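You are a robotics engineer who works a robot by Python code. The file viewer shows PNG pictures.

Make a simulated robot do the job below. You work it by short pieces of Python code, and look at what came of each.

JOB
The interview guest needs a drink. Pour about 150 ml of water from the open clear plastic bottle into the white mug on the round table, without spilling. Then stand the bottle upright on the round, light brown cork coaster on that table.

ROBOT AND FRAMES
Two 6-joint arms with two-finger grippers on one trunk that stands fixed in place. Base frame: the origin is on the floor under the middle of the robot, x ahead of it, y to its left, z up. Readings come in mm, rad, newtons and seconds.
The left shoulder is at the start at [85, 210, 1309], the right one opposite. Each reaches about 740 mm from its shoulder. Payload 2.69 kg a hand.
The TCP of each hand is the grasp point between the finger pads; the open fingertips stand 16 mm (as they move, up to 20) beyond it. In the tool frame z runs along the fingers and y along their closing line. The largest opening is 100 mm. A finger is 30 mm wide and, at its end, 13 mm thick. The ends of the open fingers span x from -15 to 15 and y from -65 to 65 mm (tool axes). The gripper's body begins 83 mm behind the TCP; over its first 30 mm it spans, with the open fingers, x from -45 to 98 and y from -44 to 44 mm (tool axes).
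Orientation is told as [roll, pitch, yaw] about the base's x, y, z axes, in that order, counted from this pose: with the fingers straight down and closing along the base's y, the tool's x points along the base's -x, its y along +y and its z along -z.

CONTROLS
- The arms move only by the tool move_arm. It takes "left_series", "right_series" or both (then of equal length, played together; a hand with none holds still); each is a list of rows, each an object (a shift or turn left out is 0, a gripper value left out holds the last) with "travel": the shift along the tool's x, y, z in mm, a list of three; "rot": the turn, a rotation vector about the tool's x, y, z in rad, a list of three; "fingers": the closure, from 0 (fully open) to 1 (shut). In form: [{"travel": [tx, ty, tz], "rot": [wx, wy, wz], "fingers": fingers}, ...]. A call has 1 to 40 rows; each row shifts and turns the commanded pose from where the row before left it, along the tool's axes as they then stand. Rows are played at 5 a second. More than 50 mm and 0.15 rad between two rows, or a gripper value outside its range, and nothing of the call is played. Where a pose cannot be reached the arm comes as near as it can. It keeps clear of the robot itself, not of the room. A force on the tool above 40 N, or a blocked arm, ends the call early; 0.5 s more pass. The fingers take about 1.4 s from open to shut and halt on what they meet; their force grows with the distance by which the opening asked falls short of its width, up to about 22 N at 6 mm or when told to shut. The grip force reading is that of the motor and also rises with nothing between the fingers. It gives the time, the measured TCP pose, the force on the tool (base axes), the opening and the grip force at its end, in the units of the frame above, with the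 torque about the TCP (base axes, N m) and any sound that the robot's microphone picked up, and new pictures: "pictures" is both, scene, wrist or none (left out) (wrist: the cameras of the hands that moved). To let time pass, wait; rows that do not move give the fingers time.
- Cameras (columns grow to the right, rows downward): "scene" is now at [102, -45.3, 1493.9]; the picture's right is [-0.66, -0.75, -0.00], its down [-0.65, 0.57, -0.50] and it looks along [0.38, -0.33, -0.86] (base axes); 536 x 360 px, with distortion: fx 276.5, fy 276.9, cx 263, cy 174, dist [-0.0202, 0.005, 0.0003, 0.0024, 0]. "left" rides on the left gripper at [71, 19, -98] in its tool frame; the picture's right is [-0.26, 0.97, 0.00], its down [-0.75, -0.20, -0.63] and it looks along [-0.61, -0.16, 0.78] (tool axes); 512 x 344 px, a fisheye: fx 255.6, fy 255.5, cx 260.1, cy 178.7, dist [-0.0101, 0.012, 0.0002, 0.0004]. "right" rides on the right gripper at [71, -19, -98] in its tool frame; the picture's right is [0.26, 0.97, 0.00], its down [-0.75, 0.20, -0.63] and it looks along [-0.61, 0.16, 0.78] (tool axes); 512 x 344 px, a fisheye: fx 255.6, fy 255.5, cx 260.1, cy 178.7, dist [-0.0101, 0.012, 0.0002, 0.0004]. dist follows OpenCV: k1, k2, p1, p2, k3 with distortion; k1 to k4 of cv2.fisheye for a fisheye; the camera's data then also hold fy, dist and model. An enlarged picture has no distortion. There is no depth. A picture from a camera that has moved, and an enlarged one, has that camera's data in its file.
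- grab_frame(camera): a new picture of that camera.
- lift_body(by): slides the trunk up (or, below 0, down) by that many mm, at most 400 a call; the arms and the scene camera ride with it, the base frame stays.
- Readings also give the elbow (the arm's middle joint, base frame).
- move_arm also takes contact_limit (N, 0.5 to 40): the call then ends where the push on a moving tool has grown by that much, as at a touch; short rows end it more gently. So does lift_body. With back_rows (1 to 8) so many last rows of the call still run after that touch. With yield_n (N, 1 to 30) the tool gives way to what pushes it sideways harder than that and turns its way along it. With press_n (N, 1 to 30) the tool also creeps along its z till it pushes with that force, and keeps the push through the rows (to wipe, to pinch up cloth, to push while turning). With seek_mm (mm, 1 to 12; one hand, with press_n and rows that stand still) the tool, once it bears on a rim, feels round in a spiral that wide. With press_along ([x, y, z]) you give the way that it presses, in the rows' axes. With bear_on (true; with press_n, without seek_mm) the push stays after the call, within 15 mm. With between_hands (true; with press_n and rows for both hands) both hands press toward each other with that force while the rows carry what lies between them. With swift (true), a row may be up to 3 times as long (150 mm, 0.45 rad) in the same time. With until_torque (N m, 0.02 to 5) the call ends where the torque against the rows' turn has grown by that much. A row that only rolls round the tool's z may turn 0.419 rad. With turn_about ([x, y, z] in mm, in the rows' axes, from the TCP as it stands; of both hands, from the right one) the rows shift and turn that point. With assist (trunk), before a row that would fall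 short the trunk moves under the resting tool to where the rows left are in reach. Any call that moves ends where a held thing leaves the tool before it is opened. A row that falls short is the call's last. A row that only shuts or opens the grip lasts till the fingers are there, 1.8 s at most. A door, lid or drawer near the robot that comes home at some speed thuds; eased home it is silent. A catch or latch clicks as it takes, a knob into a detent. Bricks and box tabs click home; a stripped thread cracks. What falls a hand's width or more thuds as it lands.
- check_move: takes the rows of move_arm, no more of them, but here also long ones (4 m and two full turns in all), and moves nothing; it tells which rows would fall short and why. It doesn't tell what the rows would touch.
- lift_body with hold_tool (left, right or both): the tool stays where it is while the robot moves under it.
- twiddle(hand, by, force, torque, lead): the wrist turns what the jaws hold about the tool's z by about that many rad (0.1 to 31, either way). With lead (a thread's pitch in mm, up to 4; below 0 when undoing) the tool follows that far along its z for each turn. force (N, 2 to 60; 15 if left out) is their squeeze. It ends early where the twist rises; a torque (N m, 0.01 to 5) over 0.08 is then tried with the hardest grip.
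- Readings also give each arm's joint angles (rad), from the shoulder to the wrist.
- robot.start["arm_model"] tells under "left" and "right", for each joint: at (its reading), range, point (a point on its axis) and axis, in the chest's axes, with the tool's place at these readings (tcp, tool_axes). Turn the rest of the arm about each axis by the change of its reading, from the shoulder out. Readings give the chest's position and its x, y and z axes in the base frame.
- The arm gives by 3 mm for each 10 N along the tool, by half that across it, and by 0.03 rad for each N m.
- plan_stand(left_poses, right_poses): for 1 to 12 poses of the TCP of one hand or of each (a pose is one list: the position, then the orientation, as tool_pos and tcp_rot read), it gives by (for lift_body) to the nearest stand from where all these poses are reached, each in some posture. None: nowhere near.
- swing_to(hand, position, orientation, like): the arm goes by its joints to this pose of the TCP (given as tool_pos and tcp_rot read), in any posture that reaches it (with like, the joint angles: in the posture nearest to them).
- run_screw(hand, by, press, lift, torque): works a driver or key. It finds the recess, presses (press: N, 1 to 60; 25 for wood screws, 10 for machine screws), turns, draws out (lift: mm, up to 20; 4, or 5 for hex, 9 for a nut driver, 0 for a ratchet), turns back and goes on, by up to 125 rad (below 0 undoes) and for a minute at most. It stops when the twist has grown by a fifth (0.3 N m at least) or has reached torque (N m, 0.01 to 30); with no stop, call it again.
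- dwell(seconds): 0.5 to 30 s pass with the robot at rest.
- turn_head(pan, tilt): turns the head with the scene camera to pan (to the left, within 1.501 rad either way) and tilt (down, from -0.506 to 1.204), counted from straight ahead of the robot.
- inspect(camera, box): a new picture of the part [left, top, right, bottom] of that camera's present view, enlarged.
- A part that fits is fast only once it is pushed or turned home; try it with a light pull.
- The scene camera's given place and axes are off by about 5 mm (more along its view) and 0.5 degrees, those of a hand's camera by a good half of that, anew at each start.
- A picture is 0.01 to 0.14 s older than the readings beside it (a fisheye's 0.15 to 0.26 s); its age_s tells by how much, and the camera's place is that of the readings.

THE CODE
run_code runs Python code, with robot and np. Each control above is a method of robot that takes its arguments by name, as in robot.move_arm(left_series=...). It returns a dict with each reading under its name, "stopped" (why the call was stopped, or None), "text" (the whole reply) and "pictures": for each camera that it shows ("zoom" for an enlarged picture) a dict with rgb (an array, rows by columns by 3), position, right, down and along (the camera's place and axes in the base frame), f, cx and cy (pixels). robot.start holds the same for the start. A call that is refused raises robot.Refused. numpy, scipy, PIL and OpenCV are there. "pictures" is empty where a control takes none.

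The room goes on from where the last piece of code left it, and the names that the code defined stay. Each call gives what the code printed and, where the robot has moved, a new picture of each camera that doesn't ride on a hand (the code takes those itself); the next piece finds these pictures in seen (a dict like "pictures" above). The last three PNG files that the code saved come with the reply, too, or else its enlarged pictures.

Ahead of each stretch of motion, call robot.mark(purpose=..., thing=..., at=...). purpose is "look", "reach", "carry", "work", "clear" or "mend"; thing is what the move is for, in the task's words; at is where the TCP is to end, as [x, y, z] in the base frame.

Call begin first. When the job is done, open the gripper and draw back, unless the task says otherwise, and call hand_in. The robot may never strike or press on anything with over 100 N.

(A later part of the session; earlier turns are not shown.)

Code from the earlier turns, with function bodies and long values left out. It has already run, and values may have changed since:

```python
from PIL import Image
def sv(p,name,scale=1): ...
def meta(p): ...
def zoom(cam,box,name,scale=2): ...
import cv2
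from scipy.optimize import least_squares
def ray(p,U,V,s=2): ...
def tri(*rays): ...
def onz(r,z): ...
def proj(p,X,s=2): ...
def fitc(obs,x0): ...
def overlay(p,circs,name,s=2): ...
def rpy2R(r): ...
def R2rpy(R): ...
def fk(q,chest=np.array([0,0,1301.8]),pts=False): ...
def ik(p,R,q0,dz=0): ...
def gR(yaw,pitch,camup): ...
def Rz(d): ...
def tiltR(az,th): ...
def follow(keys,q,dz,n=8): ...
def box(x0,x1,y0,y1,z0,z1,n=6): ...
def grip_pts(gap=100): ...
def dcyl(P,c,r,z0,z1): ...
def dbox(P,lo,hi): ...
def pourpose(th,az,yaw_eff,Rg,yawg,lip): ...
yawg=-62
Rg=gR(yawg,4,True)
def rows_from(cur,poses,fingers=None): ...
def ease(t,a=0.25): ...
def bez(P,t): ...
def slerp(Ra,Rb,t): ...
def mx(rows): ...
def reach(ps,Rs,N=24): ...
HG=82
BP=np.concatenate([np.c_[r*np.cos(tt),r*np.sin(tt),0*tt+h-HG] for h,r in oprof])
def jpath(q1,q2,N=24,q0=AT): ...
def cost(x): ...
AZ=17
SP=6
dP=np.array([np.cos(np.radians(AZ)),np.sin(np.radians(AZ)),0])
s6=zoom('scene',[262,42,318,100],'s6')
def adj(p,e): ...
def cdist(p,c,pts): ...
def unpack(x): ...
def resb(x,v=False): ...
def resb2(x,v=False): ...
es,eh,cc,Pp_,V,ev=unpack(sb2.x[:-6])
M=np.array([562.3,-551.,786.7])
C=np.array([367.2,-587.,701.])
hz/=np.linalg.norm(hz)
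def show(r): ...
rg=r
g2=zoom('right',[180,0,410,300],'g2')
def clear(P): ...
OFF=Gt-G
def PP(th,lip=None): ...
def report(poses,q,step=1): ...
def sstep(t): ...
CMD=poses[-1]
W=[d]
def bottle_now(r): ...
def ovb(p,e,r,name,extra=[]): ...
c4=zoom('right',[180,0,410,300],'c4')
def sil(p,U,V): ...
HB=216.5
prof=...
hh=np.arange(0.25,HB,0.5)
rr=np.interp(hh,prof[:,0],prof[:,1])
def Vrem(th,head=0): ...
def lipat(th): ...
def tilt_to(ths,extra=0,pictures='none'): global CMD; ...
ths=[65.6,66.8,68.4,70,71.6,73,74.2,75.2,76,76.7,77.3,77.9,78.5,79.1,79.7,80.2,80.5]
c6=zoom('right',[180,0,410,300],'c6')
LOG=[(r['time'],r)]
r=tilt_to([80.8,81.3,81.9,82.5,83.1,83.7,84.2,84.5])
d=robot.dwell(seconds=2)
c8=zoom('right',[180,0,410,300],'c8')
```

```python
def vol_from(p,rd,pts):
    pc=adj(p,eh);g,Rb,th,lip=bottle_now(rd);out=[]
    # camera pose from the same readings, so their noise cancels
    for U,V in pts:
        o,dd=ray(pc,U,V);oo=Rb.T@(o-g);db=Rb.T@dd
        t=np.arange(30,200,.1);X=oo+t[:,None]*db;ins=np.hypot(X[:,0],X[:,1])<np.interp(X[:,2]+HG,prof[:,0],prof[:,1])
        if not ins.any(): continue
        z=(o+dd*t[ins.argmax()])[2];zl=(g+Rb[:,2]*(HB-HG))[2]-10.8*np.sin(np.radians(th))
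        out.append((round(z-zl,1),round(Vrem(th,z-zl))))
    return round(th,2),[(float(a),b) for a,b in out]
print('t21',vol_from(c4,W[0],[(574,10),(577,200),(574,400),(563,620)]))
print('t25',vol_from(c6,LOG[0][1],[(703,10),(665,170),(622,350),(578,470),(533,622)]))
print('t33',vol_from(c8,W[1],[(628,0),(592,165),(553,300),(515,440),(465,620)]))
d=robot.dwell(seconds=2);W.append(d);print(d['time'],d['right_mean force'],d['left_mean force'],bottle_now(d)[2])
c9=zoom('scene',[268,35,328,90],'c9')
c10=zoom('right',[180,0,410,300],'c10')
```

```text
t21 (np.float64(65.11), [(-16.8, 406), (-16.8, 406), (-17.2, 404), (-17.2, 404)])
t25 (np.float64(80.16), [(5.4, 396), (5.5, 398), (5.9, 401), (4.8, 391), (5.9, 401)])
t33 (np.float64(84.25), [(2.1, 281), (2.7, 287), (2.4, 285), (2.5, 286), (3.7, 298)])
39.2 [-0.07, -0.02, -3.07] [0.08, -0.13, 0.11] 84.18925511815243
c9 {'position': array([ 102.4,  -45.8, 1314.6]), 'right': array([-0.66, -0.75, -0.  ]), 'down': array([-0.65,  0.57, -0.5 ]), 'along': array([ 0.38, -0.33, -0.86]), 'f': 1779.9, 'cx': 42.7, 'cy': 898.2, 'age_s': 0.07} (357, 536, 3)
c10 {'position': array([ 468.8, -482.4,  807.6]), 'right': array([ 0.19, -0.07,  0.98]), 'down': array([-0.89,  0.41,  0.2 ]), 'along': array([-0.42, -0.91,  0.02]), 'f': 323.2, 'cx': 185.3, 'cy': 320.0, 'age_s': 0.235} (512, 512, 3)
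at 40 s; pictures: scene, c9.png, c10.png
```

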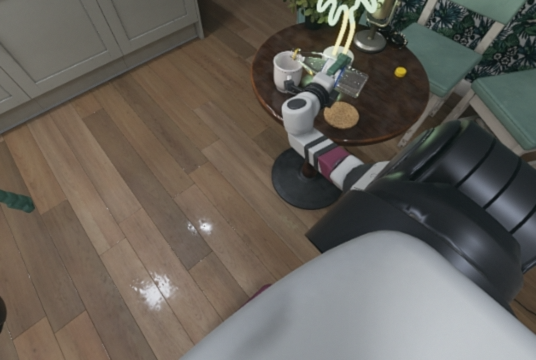

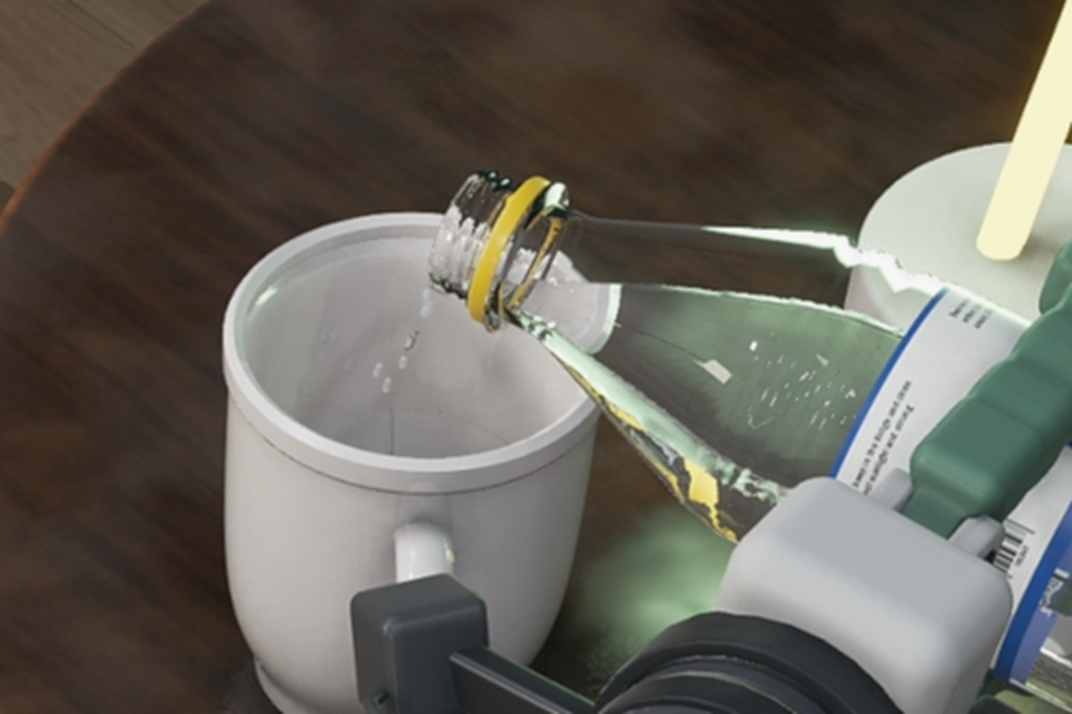

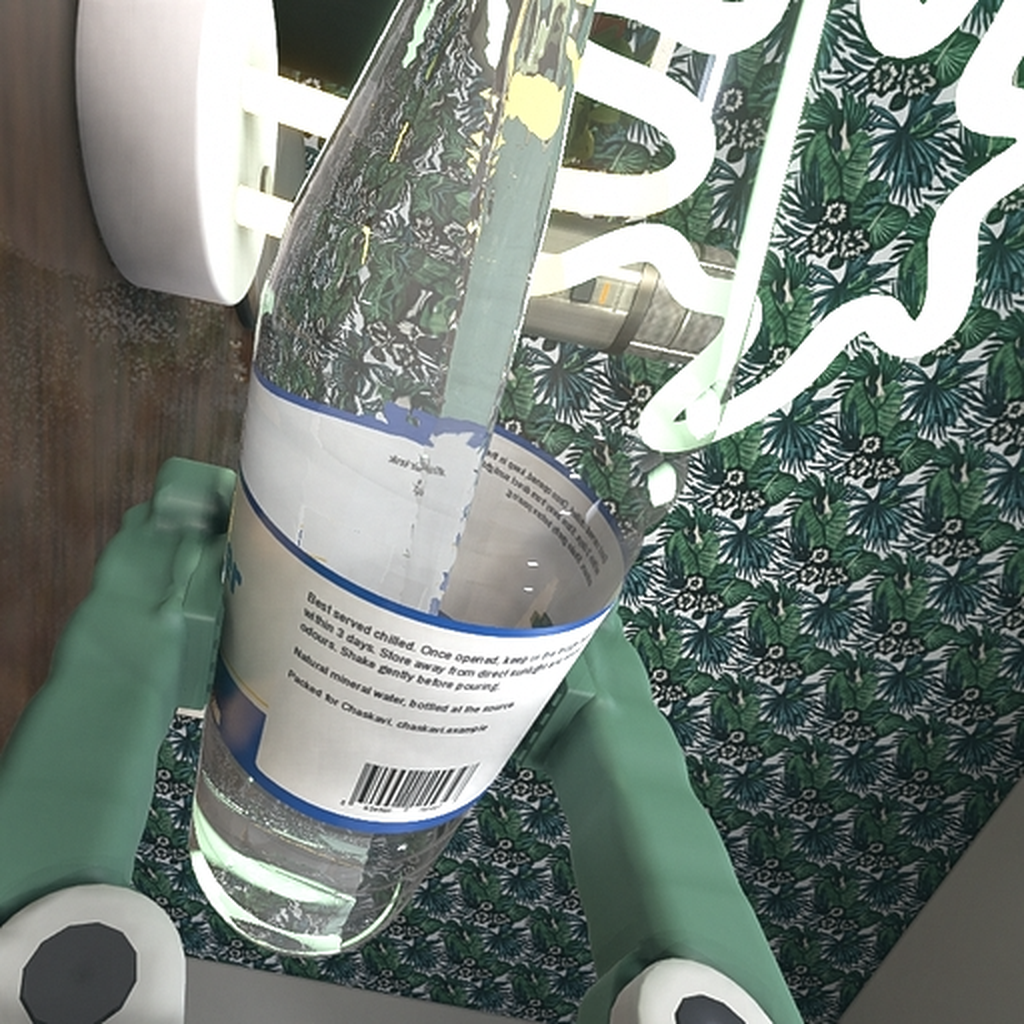

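```python
print('t39',vol_from(c10,W[2],[(595,0),(561,165),(525,300),(487,440),(440,613)]))
d=robot.dwell(seconds=6);W.append(d);print(d['time'],d['right_mean force'],d['left_mean force'],bottle_now(d)[2])
c11=zoom('scene',[272,48,306,76],'c11',3)
c12=zoom('right',[180,0,410,300],'c12')
a=c11['rgb'].astype(float);a=np.clip((a-110)*2.6,0,255).astype(np.uint8);Image.fromarray(a).resize((a.shape[1]*3,a.shape[0]*3),Image.LANCZOS).save('o1.png')
```

```text
t39 (np.float64(84.19), [(-0.6, 254), (-0.0, 260), (-0.2, 258), (-0.3, 256), (0.2, 262)])
49.5 [0.06, 0.05, -2.79] [0.02, 0.13, 0.07] 84.18925511815243
c11 {'position': array([ 102.4,  -45.8, 1314.6]), 'right': array([-0.66, -0.75, -0.  ]), 'down': array([-0.65,  0.57, -0.5 ]), 'along': array([ 0.38, -0.33, -0.86]), 'f': 3495.0, 'cx': -60.2, 'cy': 1597.1, 'age_s': 0.09} (357, 536, 3)
c12 {'position': array([ 468.8, -482.4,  807.6]), 'right': array([ 0.19, -0.07,  0.98]), 'down': array([-0.89,  0.41,  0.2 ]), 'along': array([-0.42, -0.91,  0.02]), 'f': 323.2, 'cx': 185.3, 'cy': 320.0, 'age_s': 0.215} (512, 512, 3)
at 50 s; pictures: scene, c11.png, c12.png, o1.png
```

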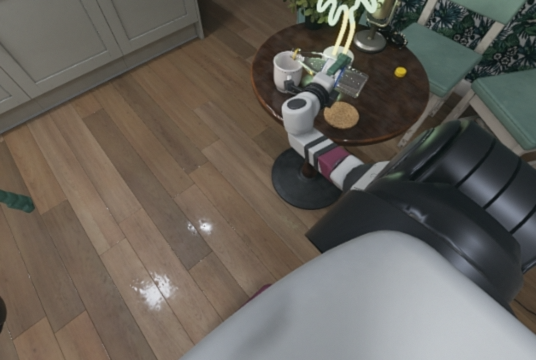

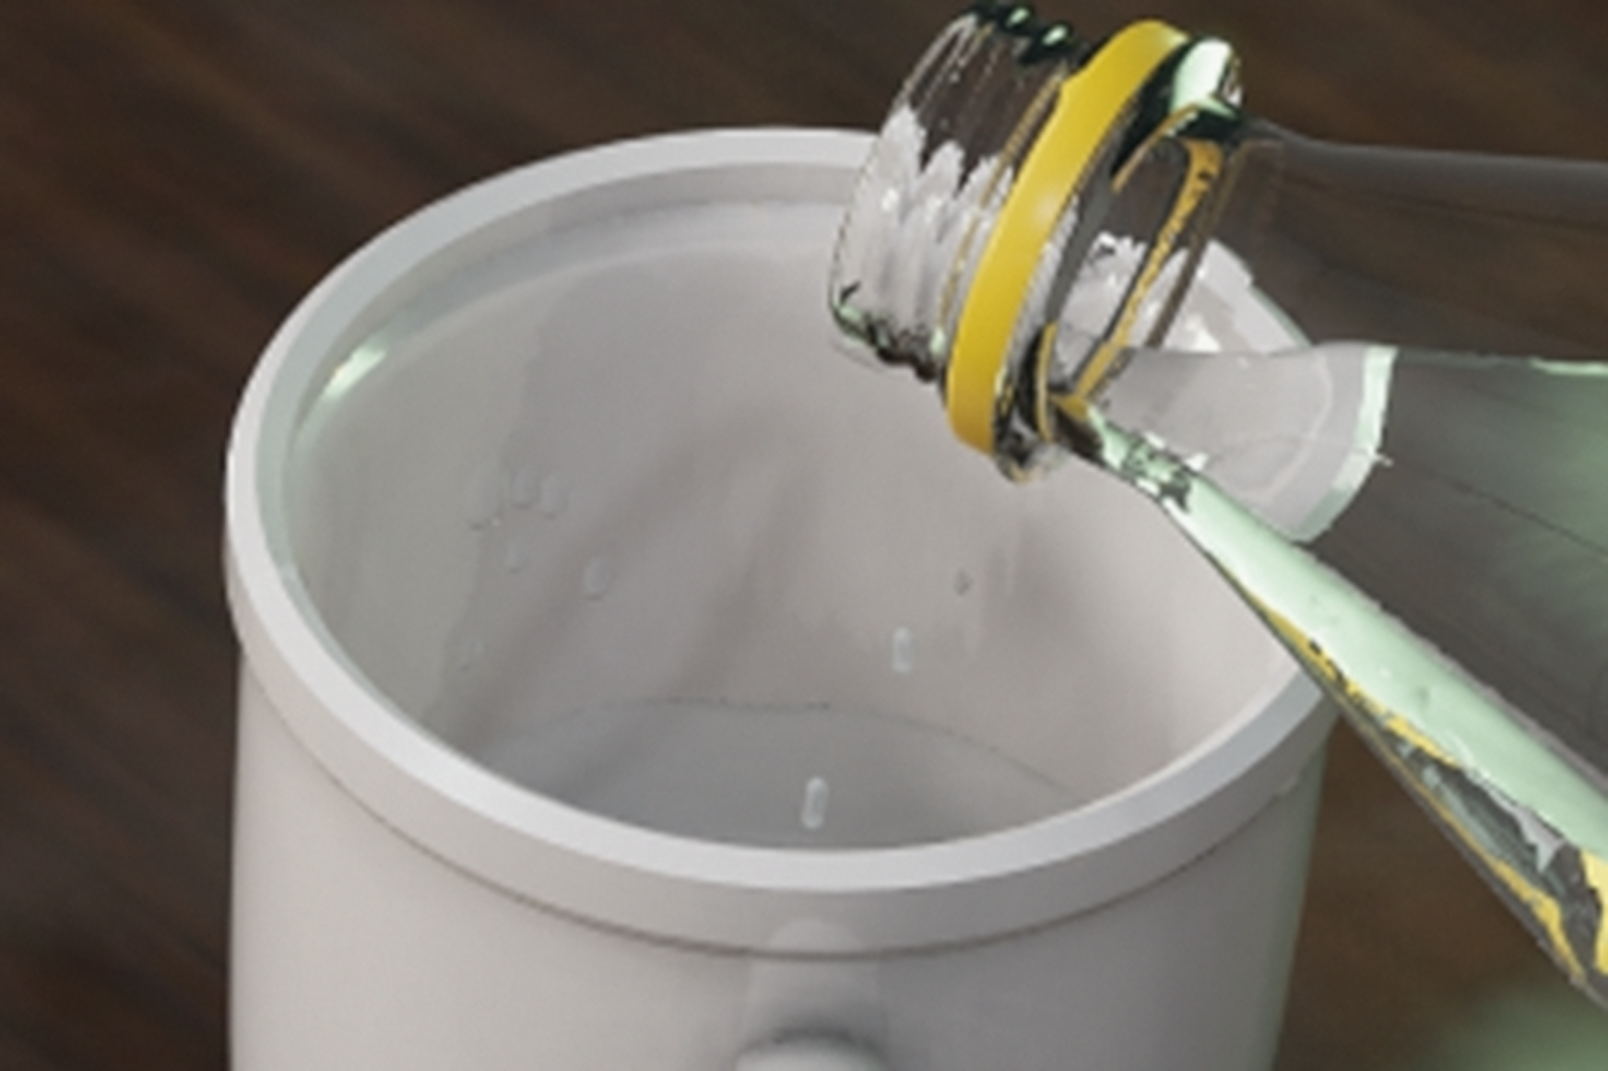

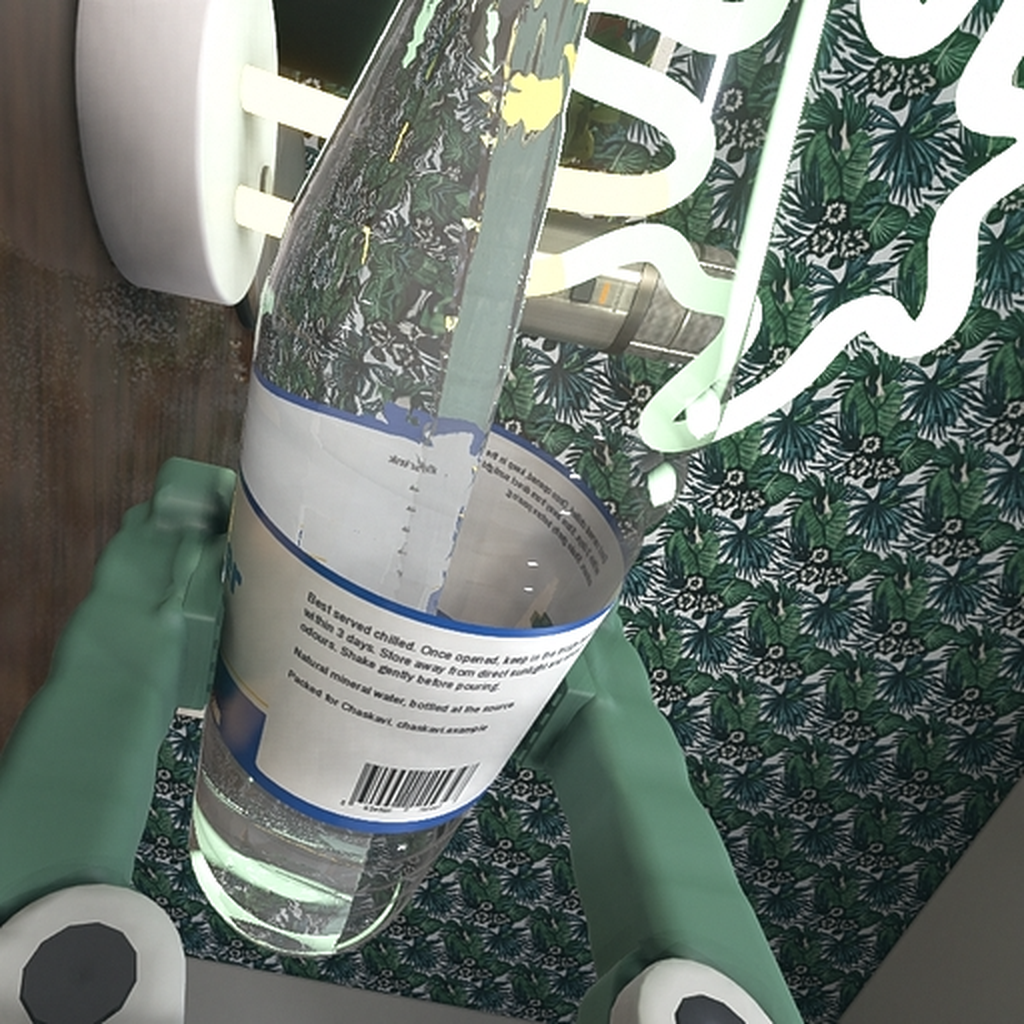

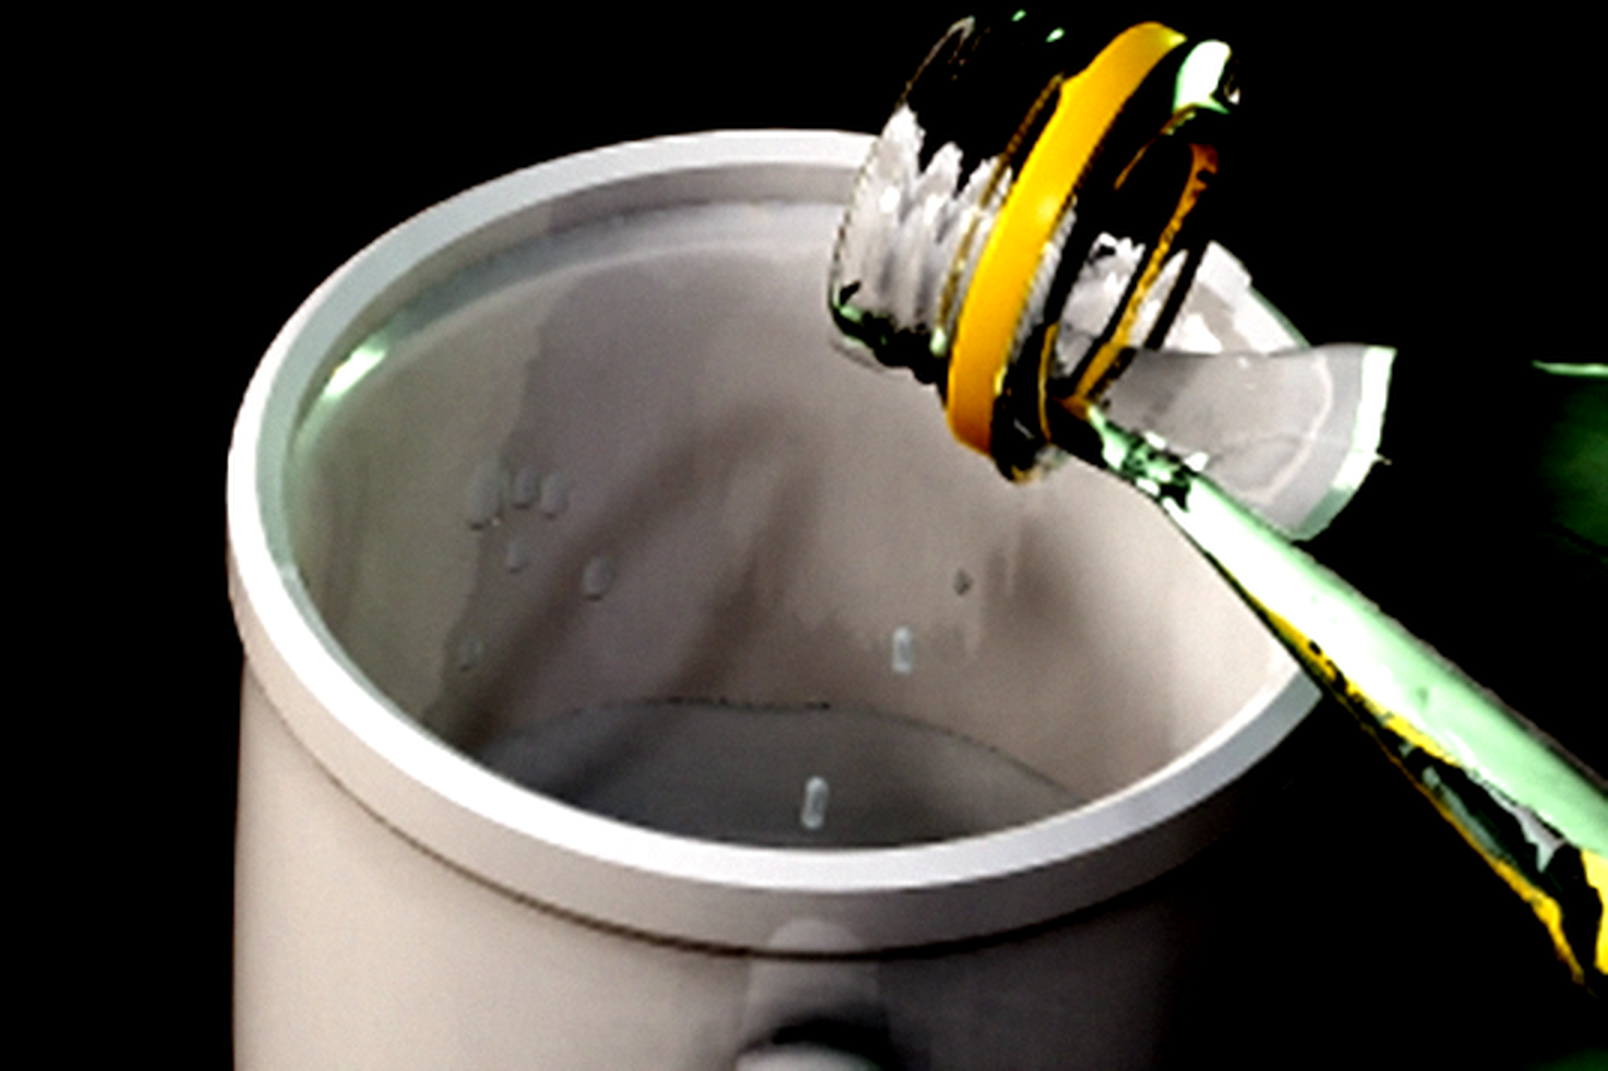

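```python
print('t49',vol_from(c12,W[3],[(590,0),(557,165),(522,300),(485,440),(438,613)]))
pc=adj(c11,es)
def circ(pts,z,x0):
    Q=np.array([onz(ray(pc,U,V,3),z) for U,V in pts]);return least_squares(lambda x:np.hypot(Q[:,0]-x[0],Q[:,1]-x[1])-x[2],x0).x
mo=circ([(228,490),(400,235),(760,128),(1305,345),(1320,690),(1050,858),(830,889),(500,820)],M[2],[562,-551,43])
mi=circ([(256,490),(450,245),(770,163),(1100,805),(830,851),(520,790)],M[2],[562,-551,40]);print(mo,mi)
for rad in(36,37,38,39):
    zs=[]
    for U,V in[(500,742),(590,710),(700,701),(820,707),(930,724),(1050,780)]:
        o,dd=ray(pc,U,V,3);oo=o[:2]-mo[:2];a=dd[:2]@dd[:2];b=oo@dd[:2];t=(-b+np.sqrt(b*b-a*(oo@oo-rad**2)))/a;zs.append((o+dd*t)[2])
    print(rad,np.array(zs))
# outer profile of the mug from s6
p6=adj(s6,es)
def silm(U,V):
    o,dd=ray(p6,U,V);axz=np.array([0,0,1.]);n=np.cross(dd,axz);n/=np.linalg.norm(n)
    t=np.linalg.lstsq(np.c_[axz,-dd,n],o-np.r_[M[:2],0],rcond=None)[0];return round(t[0],1),round(t[2],1)
print([silm(*x) for x in[(342,300),(339,400),(343,470),(355,515),(368,545),(694,310),(680,400),(662,480),(640,530),(620,560)]])
```

```text
t49 (np.float64(84.19), [(-1.0, 250), (-0.4, 256), (-0.5, 255), (-0.5, 254), (-0.0, 259)])
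[ 563.63 -552.16   43.39] [ 564.1  -551.28   39.58]
36 [739.79 740.07 739.48 739.43 740.22 740.19]
37 [738.79 739.19 738.67 738.63 739.37 739.2 ]
38 [737.8  738.32 737.86 737.83 738.53 738.22]
39 [736.82 737.45 737.05 737.03 737.69 737.25]
[(np.float64(768.2), np.float64(-42.2)), (np.float64(738.5), np.float64(-41.8)), (np.float64(716.6), np.float64(-39.9)), (np.float64(702.0), np.float64(-36.2)), (np.float64(692.1), np.float64(-32.4)), (np.float64(773.4), np.float64(41.9)), (np.float64(747.0), np.float64(41.9)), (np.float64(721.9), np.float64(40.5)), (np.float64(705.1), np.float64(36.9)), (np.float64(694.3), np.float64(33.0))]
at 50 s; pictures: none, as the robot has not moved
```

```python
robot.mark(purpose='work',thing='pour water from the bottle into the white mug',at=PP(65)[0].round().tolist())
ths=[84.9,85.25,85.3,85.3,85.3,85.3,85.3,85.3,85.3,84.8,83.3,81,78.3,75.3,72.3,69.5,67.3,65.7,65]
r=tilt_to(ths,extra=1)
d=robot.dwell(seconds=3);W.append(d);show(d)
c13=zoom('scene',[272,48,306,76],'c13',3)
c14=zoom('right',[180,0,410,300],'c14')
c15=zoom('scene',[250,30,372,135],'c15')
```

```text
time: 57.3
left_wrist_force: [0.3, -0.4, 0.2]
left_mean force: [0.01, -0.05, -0.05]
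right_tool_pos: [431.4, -591.9, 788.9]
right_tcp_rot: [1.434, 0.424, -2.917]
right_wrist_force: [0.2, -0.1, -3.4]
right_mean force: [-0.04, 0.0, -2.87]
right_wrist_torque: [0.0, -0.06, 0.0]
right_finger_gap: 58.5
right_finger_force: 21.1
right_joint angles: [0.183, 0.454, 0.0, 0.944, -1.155, -1.052, -2.339]
right_elbow: [151.3, -335.4, 872.1]
chest position: [0.3, -1.1, 1122.6]
err [0.61 1.91 0.5 ] [-0.04  0.22  0.24]
c13 {'position': array([ 102.4,  -45.8, 1314.6]), 'right': array([-0.66, -0.75, -0.  ]), 'down': array([-0.65,  0.57, -0.5 ]), 'along': array([ 0.38, -0.33, -0.86]), 'f': 3495.0, 'cx': -60.2, 'cy': 1597.1, 'age_s': 0.077} (357, 536, 3)
c14 {'position': array([ 473.8, -481.2,  813.8]), 'right': array([-0.13, -0.17,  0.98]), 'down': array([-0.91,  0.4 , -0.05]), 'along': array([-0.39, -0.9 , -0.2 ]), 'f': 323.2, 'cx': 185.3, 'cy': 320.0, 'age_s': 0.237} (512, 512, 3)
c15 {'position': array([ 102.4,  -45.8, 1314.6]), 'right': array([-0.66, -0.75, -0.  ]), 'down': array([-0.65,  0.57, -0.5 ]), 'along': array([ 0.38, -0.33, -0.86]), 'f': 933.9, 'cx': 105.6, 'cy': 488.9, 'age_s': 0.077} (357, 536, 3)
at 57 s; pictures: scene, c13.png, c14.png, c15.png
```

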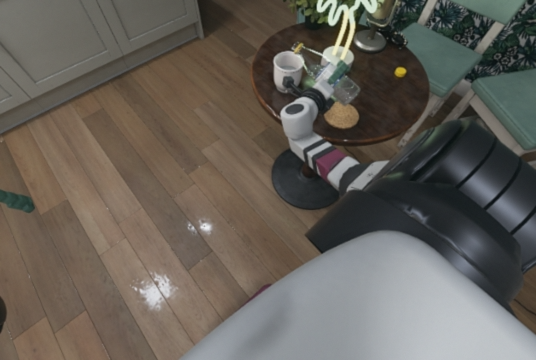

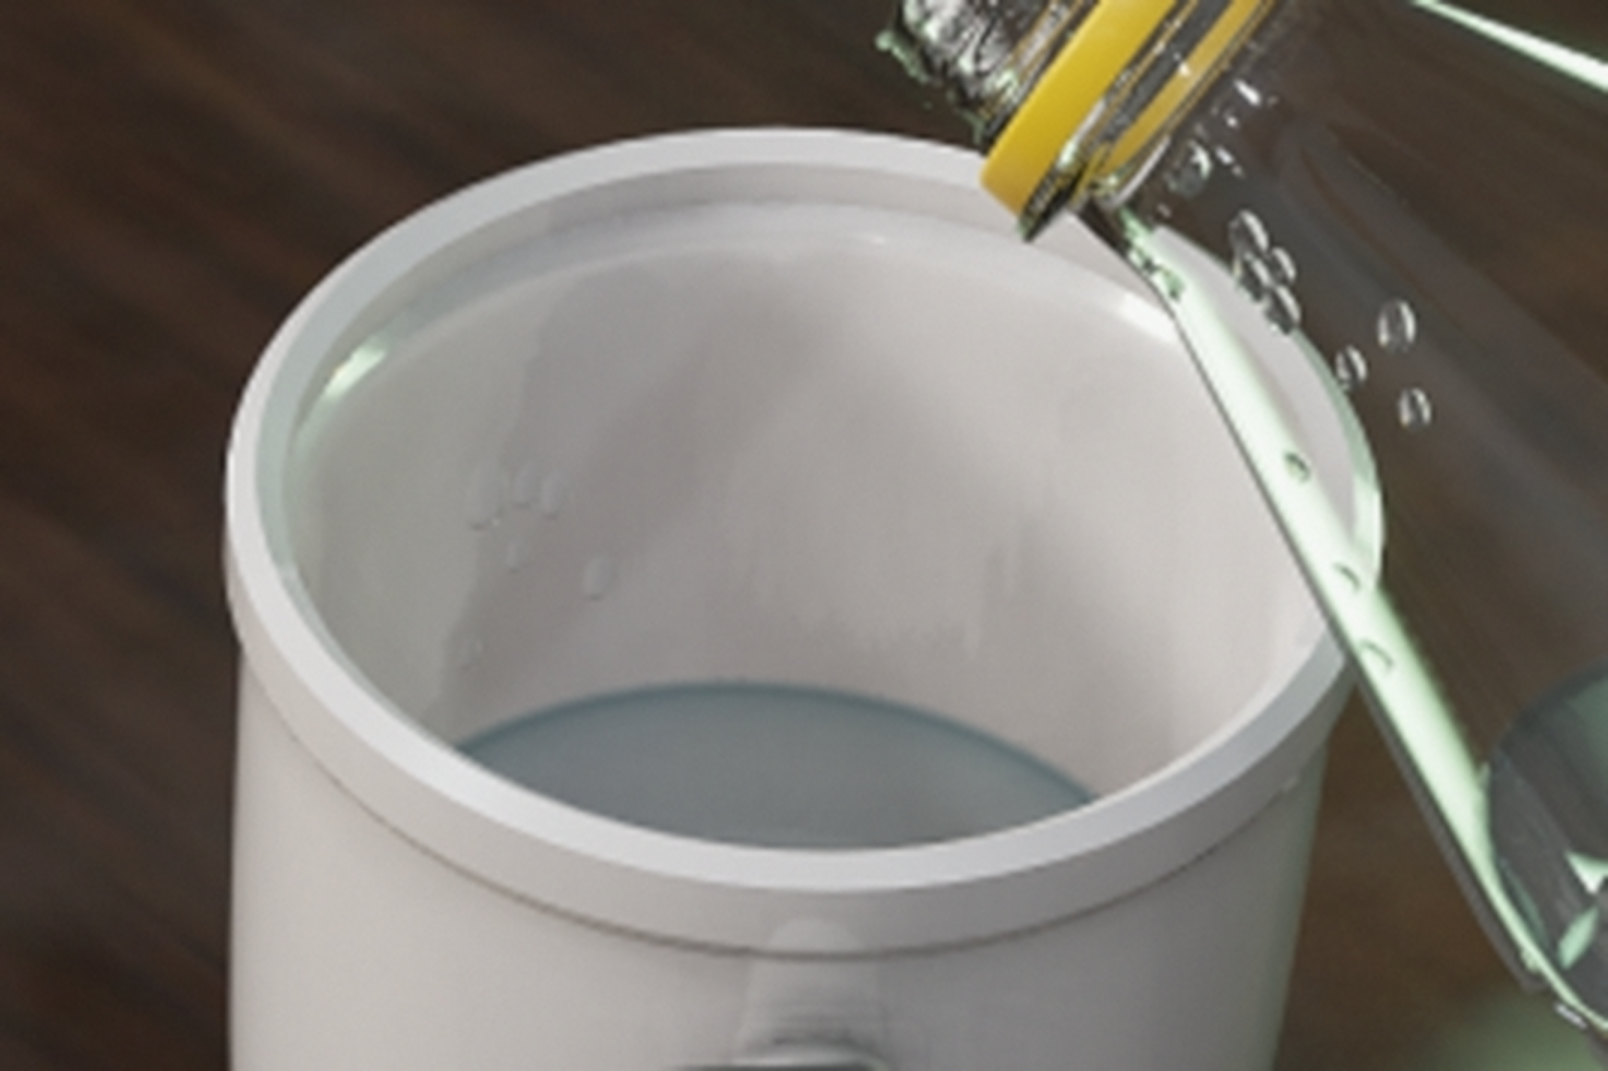

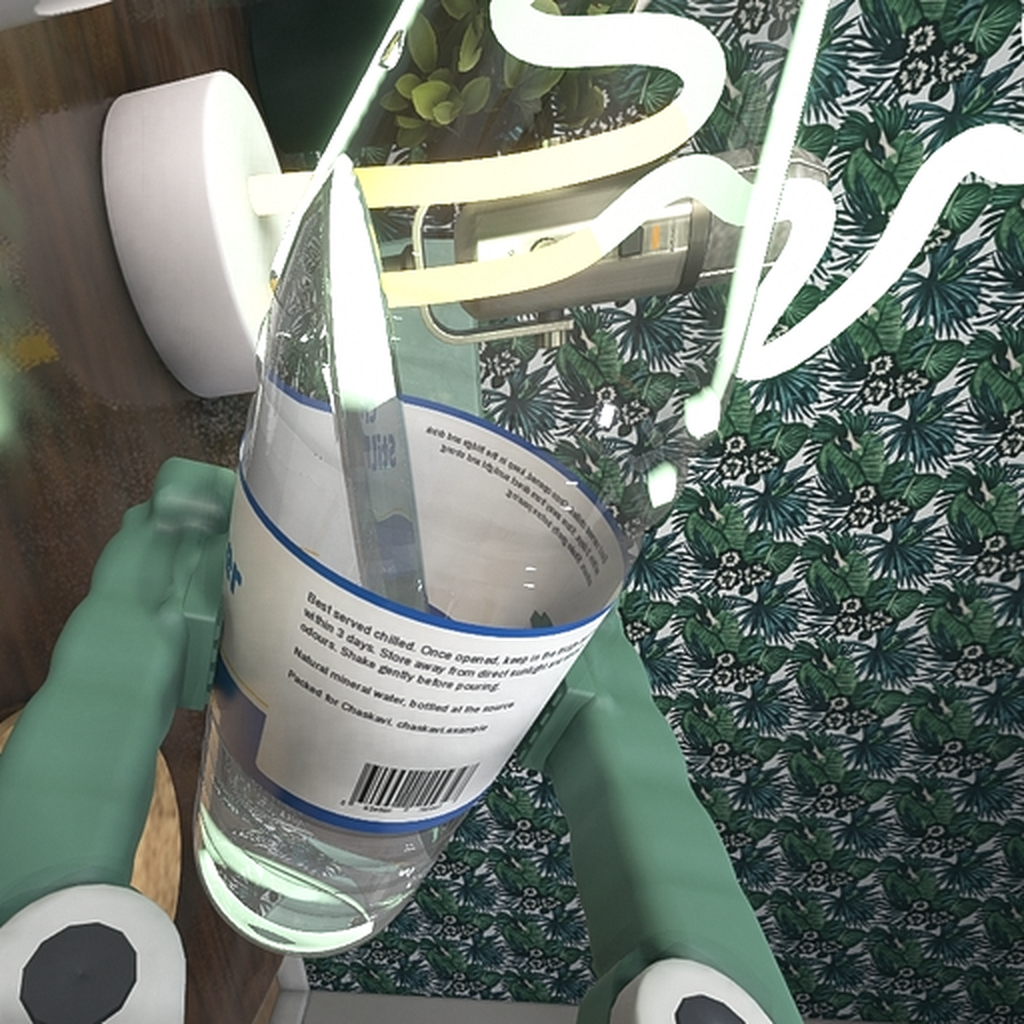

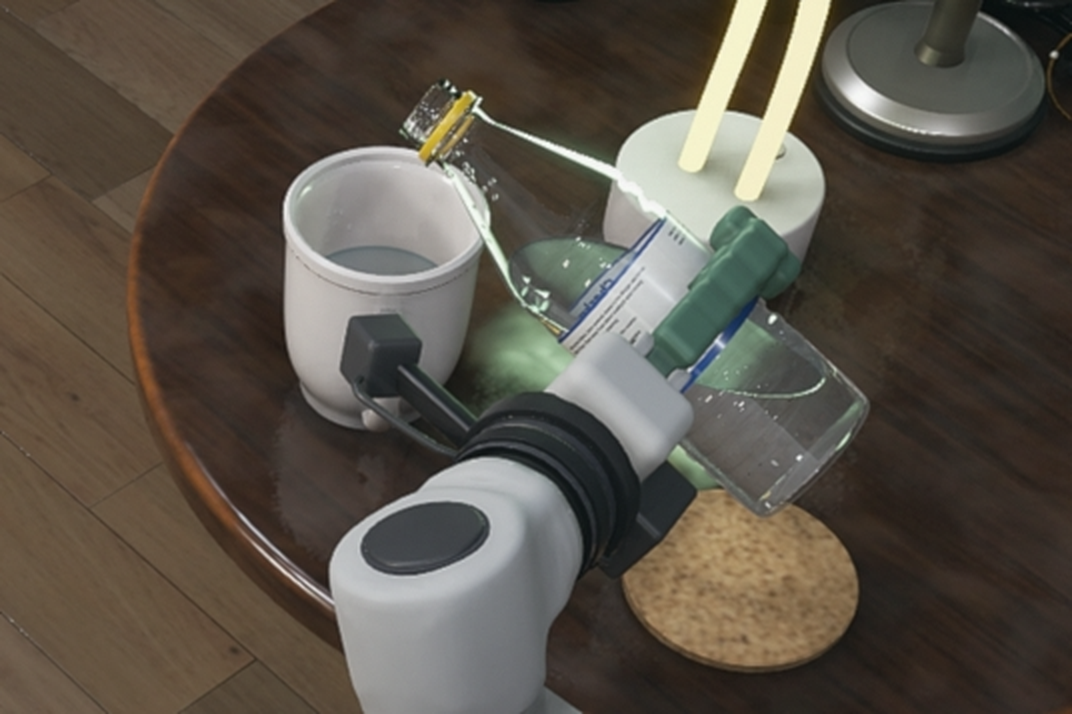

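```python
print('bottle',vol_from(c14,W[4],[(328,230),(333,350),(343,450),(361,580)]))
pc=adj(c13,es);zs=[]
for U,V in[(470,740),(590,695),(720,680),(850,692),(970,727),(1085,790)]:
    o,dd=ray(pc,U,V,3);oo=o[:2]-mo[:2];a=dd[:2]@dd[:2];b=oo@dd[:2];t=(-b+np.sqrt(b*b-a*(oo@oo-38**2)))/a;zs.append((o+dd*t)[2])
print('mug level',np.array(zs))
Ct=C+[0,0,HG]+OFF;pe2=Ct+[0,0,6];ps=CMD[0];N=21;poses=[]
for t in np.arange(1,N+1)/N:
    s=float(ease(t,.3));p=bez([ps,ps+[-18,0,22],pe2+[0,0,36],pe2],s);u=1-sstep(t/.86)
    poses.append((p,tiltR(AZ,65*u)@Rz((AZ-90+SP-yawg)*u)@Rg))
q=report(poses,np.array(d['right_joint angles']),2)
rows=rows_from(CMD,poses);t=robot.check_move(right_series=rows+rows_from(poses[-1],[(Ct,Rg),(Ct-95*hz+[0,0,25],Rg)]))['text'];print(mx(rows),t)
minb=min(clear(BP@(R@Rg.T).T+p-(R@Rg.T)@OFF)['mug'] for p,R in poses)
if 'every row is in reach' in t and minb>12:
    robot.mark(purpose='carry',thing='bottle to the cork coaster',at=Ct.round().tolist())
    r=robot.move_arm(right_series=rows+[{}]*2,pictures='wrist');CMD=poses[-1];show(r)
    c16=zoom('scene',[300,40,400,140],'c16');ovb(c16,es,r,'o1.png',[cc['coaster']])
    c17=zoom('right',[150,60,400,340],'c17');ovb(c17,eh,r,'o2.png',[cc['coaster']])
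```

```text
bottle (np.float64(65.22), [(-39.7, 276), (-40.0, 274), (-40.5, 270), (-41.1, 266)])
mug level [739.34 739.84 739.89 739.75 739.59 739.39]
[ 430. -594.  789.] tilt 64.4 [ 0.19  0.46  0.93 -1.16 -1.05 -2.31] 0 hand [37, 41, 34, 101] bottle [32, 20, 50, 99]
[ 428. -594.  792.] tilt 60.2 [ 0.17  0.46  0.97 -1.14 -1.04 -2.27] 0 hand [39, 47, 43, 101] bottle [31, 28, 56, 100]
[ 422. -594.  797.] tilt 52.8 [ 0.12  0.48  1.05 -1.11 -1.03 -2.18] 0 hand [43, 62, 60, 103] bottle [30, 42, 68, 100]
[ 412. -593.  803.] tilt 43.3 [ 0.06  0.49  1.16 -1.07 -1.02 -2.05] 0 hand [50, 66, 73, 107] bottle [30, 61, 85, 103]
[ 401. -592.  808.] tilt 32.7 [-0.01  0.51  1.24 -1.05 -1.01 -1.88] 0 hand [56, 73, 86, 114] bottle [30, 83, 104, 107]
[ 390. -591.  811.] tilt 22.0 [-0.07  0.53  1.3  -1.07 -0.98 -1.68] 0 hand [62, 83, 101, 122] bottle [30, 100, 118, 111]
[ 380. -590.  810.] tilt 12.4 [-0.12  0.54  1.32 -1.11 -0.95 -1.46] 0 hand [66, 93, 111, 130] bottle [29, 112, 126, 115]
[ 373. -590.  805.] tilt 5.0 [-0.15  0.54  1.31 -1.17 -0.92 -1.26] 0 hand [65, 99, 115, 133] bottle [26, 119, 129, 120]
[ 369. -589.  797.] tilt 0.6 [-0.16  0.53  1.27 -1.23 -0.9  -1.12] 0 hand [61, 102, 116, 134] bottle [20, 121, 129, 123]
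[ 368. -589.  791.] tilt 0.0 [-0.15  0.53  1.24 -1.26 -0.9  -1.07] 0 hand [56, 103, 116, 135] bottle [14, 122, 129, 124]
[ 368. -589.  789.] tilt 0.0 [-0.15  0.53  1.23 -1.27 -0.89 -1.06] 0 hand [54, 103, 116, 135] bottle [12, 122, 129, 124]
(np.float64(6.3), np.float64(0.094)) every row is in reach
time: 62.0
left_wrist_force: [0.5, 0.5, 0.7]
left_mean force: [-0.02, 0.1, -0.04]
right_tool_pos: [367.9, -589.1, 790.4]
right_tcp_rot: [-0.005, 1.499, 2.053]
right_wrist_force: [0.9, -0.2, -1.8]
right_mean force: [0.47, -0.15, -2.65]
right_wrist_torque: [-0.03, 0.0, 0.01]
right_finger_gap: 58.5
right_finger_force: 20.8
right_joint angles: [-0.157, 0.529, 0.0, 1.248, -1.253, -0.895, -1.077]
right_elbow: [51.4, -355.8, 874.0]
right joints allow a turn about the tool's z of: [4.014, -1.92]
chest position: [0.3, -1.1, 1122.6]
err [-0.47  0.11  1.4 ] [ 0.11  0.04 -0.09]
c16 {'position': array([ 102.3,  -45.8, 1314.7]), 'right': array([-0.66, -0.75, -0.  ]), 'down': array([-0.65,  0.57, -0.5 ]), 'along': array([ 0.38, -0.33, -0.86]), 'f': 979.9, 'cx': -41.5, 'cy': 477.4, 'age_s': 0.092} (357, 536, 3)
tilt 0.11541949019058918 lip-M [-191.54  -48.54  138.18]
c17 {'position': array([ 342.1, -498.1,  867.5]), 'right': array([-0.84, -0.47,  0.26]), 'down': array([-0.5 ,  0.51, -0.7 ]), 'along': array([ 0.2 , -0.72, -0.66]), 'f': 364.8, 'cx': 222.3, 'cy': 206.7, 'age_s': 0.218} (512, 512, 3)
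tilt 0.11541949019058918 lip-M [-191.54  -48.54  138.18]
at 62 s; pictures: scene, o1.png, c17.png, o2.png
```

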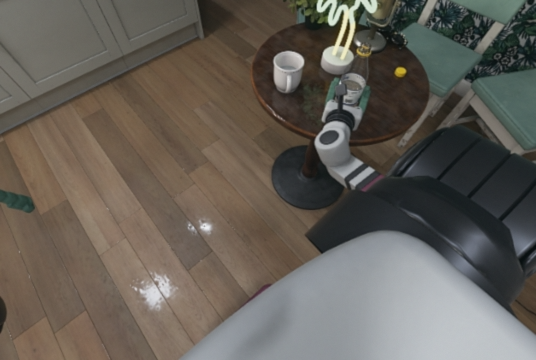

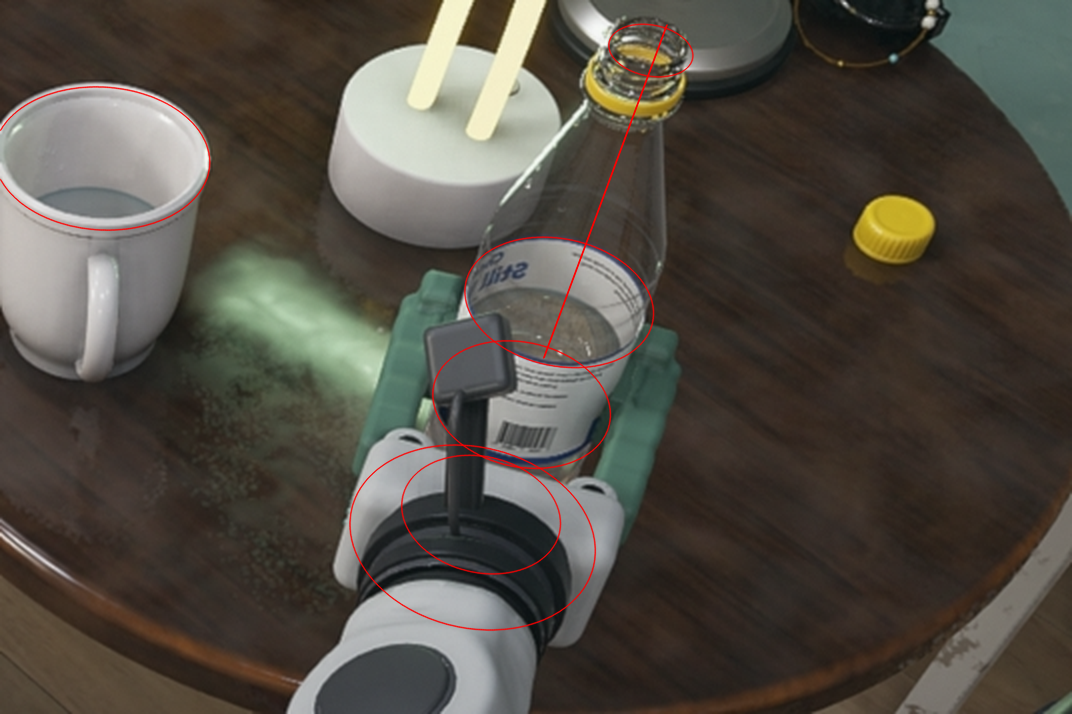

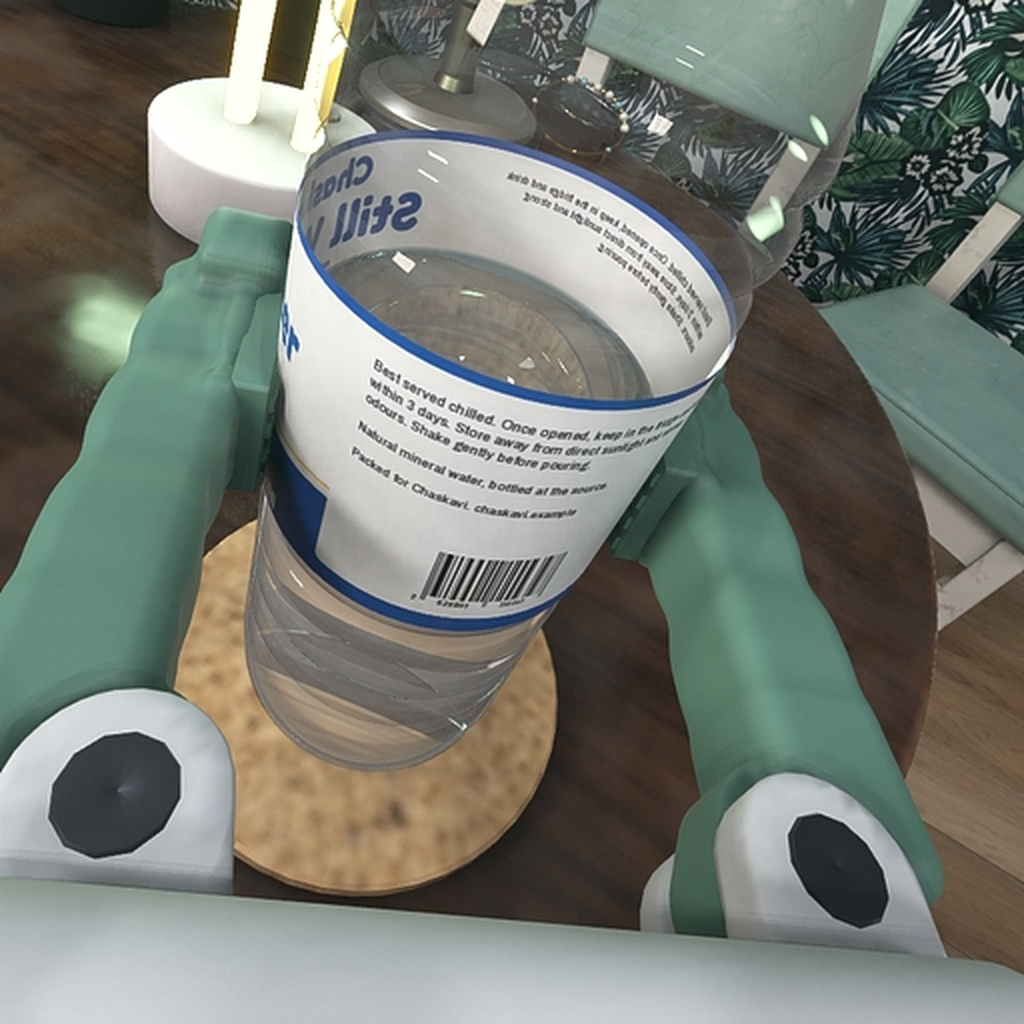

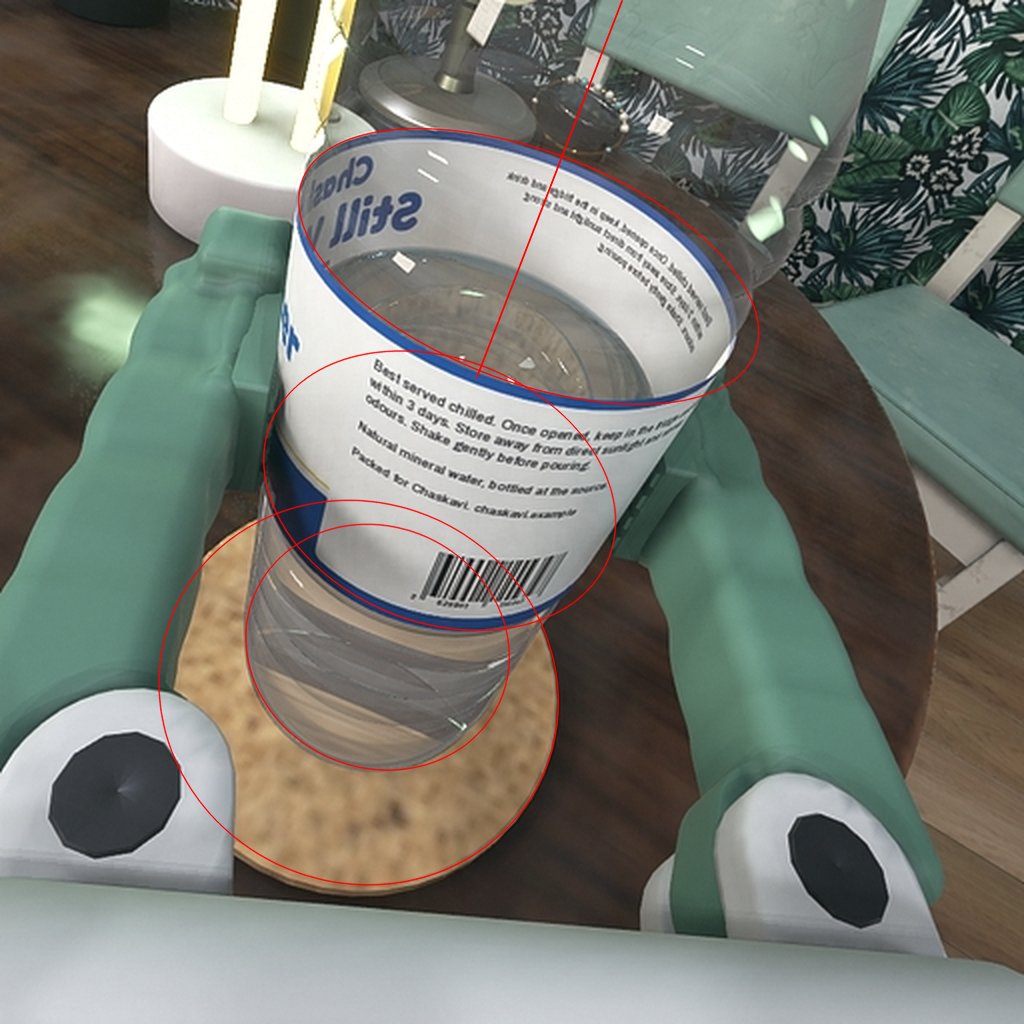

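```python
def fit_in_hand(p,rd,pts,x0,fix_r=None):
    pc=adj(p,eh);g,Rb,th,lip=bottle_now(rd)
    def res(x):
        out=[]
        for U,V in pts:
            o,dd=ray(pc,U,V);oo=Rb.T@(o-g);db=Rb.T@dd;q=oo+db*(x[0]-HG-oo[2])/db[2]
            out.append(np.hypot(q[0]-cen[0],q[1]-cen[1])-fix_r)
        return out
    s=least_squares(res,[x0]);return s.x,s.fun
pc=adj(c17,eh);g,Rb,th,lip=bottle_now(r)
Q=[]
for U,V in[(294,215),(320,160),(410,131),(520,147),(640,203),(720,285),(735,340),(690,392),(600,402),(500,380),(400,335),(320,272)]:
    o,dd=ray(pc,U,V);oo=Rb.T@(o-g);db=Rb.T@dd;Q.append(oo+db*(115.6-HG-oo[2])/db[2])
Q=np.array(Q);e=cv2.fitEllipse(Q[:,:2].astype(np.float32));print('label top ellipse',e);cen=np.array(e[0])
for rad in(29.5,30.3,31):
    print(rad,'now',fit_in_hand(c17,r,[(330,265),(400,248),(500,265),(600,320),(650,385)],90,rad),'before',fit_in_hand(g2,rg,[(310,270),(370,226),(500,255),(640,315),(718,395),(640,417),(500,387),(380,330)],142,rad-.6)[0])
```

```text
label top ellipse ((1.268335223197937, 2.130519390106201), (62.859683990478516, 65.22509765625), 31.261083602905273)
29.5 now (array([94.68]), array([ 0.68,  0.36, -0.58, -0.23,  0.37])) before [143.41]
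30.3 now (array([94.11]), array([ 0.36,  0.38, -0.37, -0.17,  0.05])) before [143.37]
31 now (array([93.61]), array([ 0.1 ,  0.41, -0.18, -0.12, -0.21])) before [143.33]
at 62 s; pictures: none, as the robot has not moved
```

```python
robot.mark(purpose='carry',thing='bottle onto the cork coaster',at=Ct.round().tolist())
poses=[(CMD[0]+[0,0,-z],Rg) for z in(1.8,3.6,5,6,6.8,7.5,8.2,8.9,9.6)]
r=robot.move_arm(right_series=rows_from(CMD,poses),contact_limit=2.5);show(r);print(r['stopped'])
d=robot.dwell(seconds=0.6);print(d['right_mean force'],d['right_tool_pos'])
```

```text
time: 64.2
left_wrist_force: [0.3, 0.2, -0.6]
right_tool_pos: [368.9, -586.8, 783.1]
right_tcp_rot: [-0.014, 1.499, 2.047]
right_wrist_force: [0.1, -0.1, -2.7]
right_wrist_torque: [-0.01, -0.08, -0.01]
right_finger_gap: 58.5
right_finger_force: 21.3
right_joint angles: [-0.148, 0.517, 0.0, 1.21, -1.288, -0.89, -1.042]
right_elbow: [52.7, -356.1, 871.3]
right joints allow a turn about the tool's z of: [4.014, -1.92]
chest position: [0.2, -0.9, 1122.6]
stopped in row 9 (right hand): the force on the tool changed by as much as was asked; the commanded pose now lies on the row's line, as far along as the tool got
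err [ 0.53  2.41 -5.9 ] [0.13 0.   0.08]
stopped in row 9 (right hand): the force on the tool changed by as much as was asked; the commanded pose now lies on the row's line, as far along as the tool got
[-0.3, -0.08, -2.47] [369.0, -586.9, 783.2]
at 65 s; pictures: scene
```

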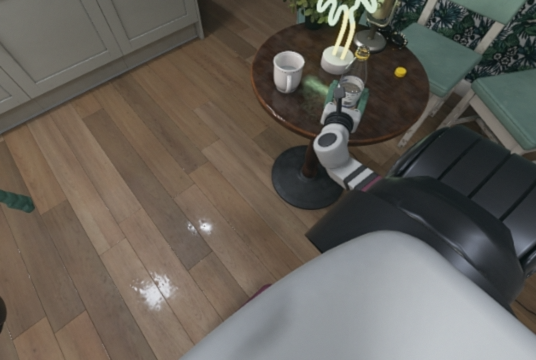

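```python
r=robot.move_arm(right_series=[{'travel':(Rg.T@np.array([0,0,-0.7])).tolist()},{},{},{}]);print(r['right_mean force'],r['right_wrist_force'],r['right_tool_pos'],r['stopped'])
```

```text
[-0.02, -0.06, -2.3] [0.6, 0.0, -2.5] [369.0, -586.9, 783.2] None
at 66 s; pictures: scene
```

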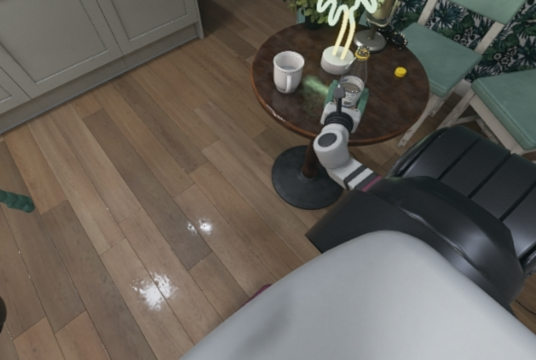

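```python
r=robot.move_arm(right_series=[{'travel':(Rg.T@np.array([0,0,-0.65])).tolist()}]*2+[{},{},{}]);print(r['right_mean force'],r['right_wrist_force'],r['right_wrist_torque'],r['right_tool_pos'],r['right_tcp_rot'],r['stopped'])
```

```text
[-0.15, -0.59, 3.89] [-0.3, -0.1, 3.9] [-0.04, 0.05, 0.0] [369.0, -586.8, 782.9] [-0.006, 1.503, 2.054] None
at 67 s; pictures: scene
```

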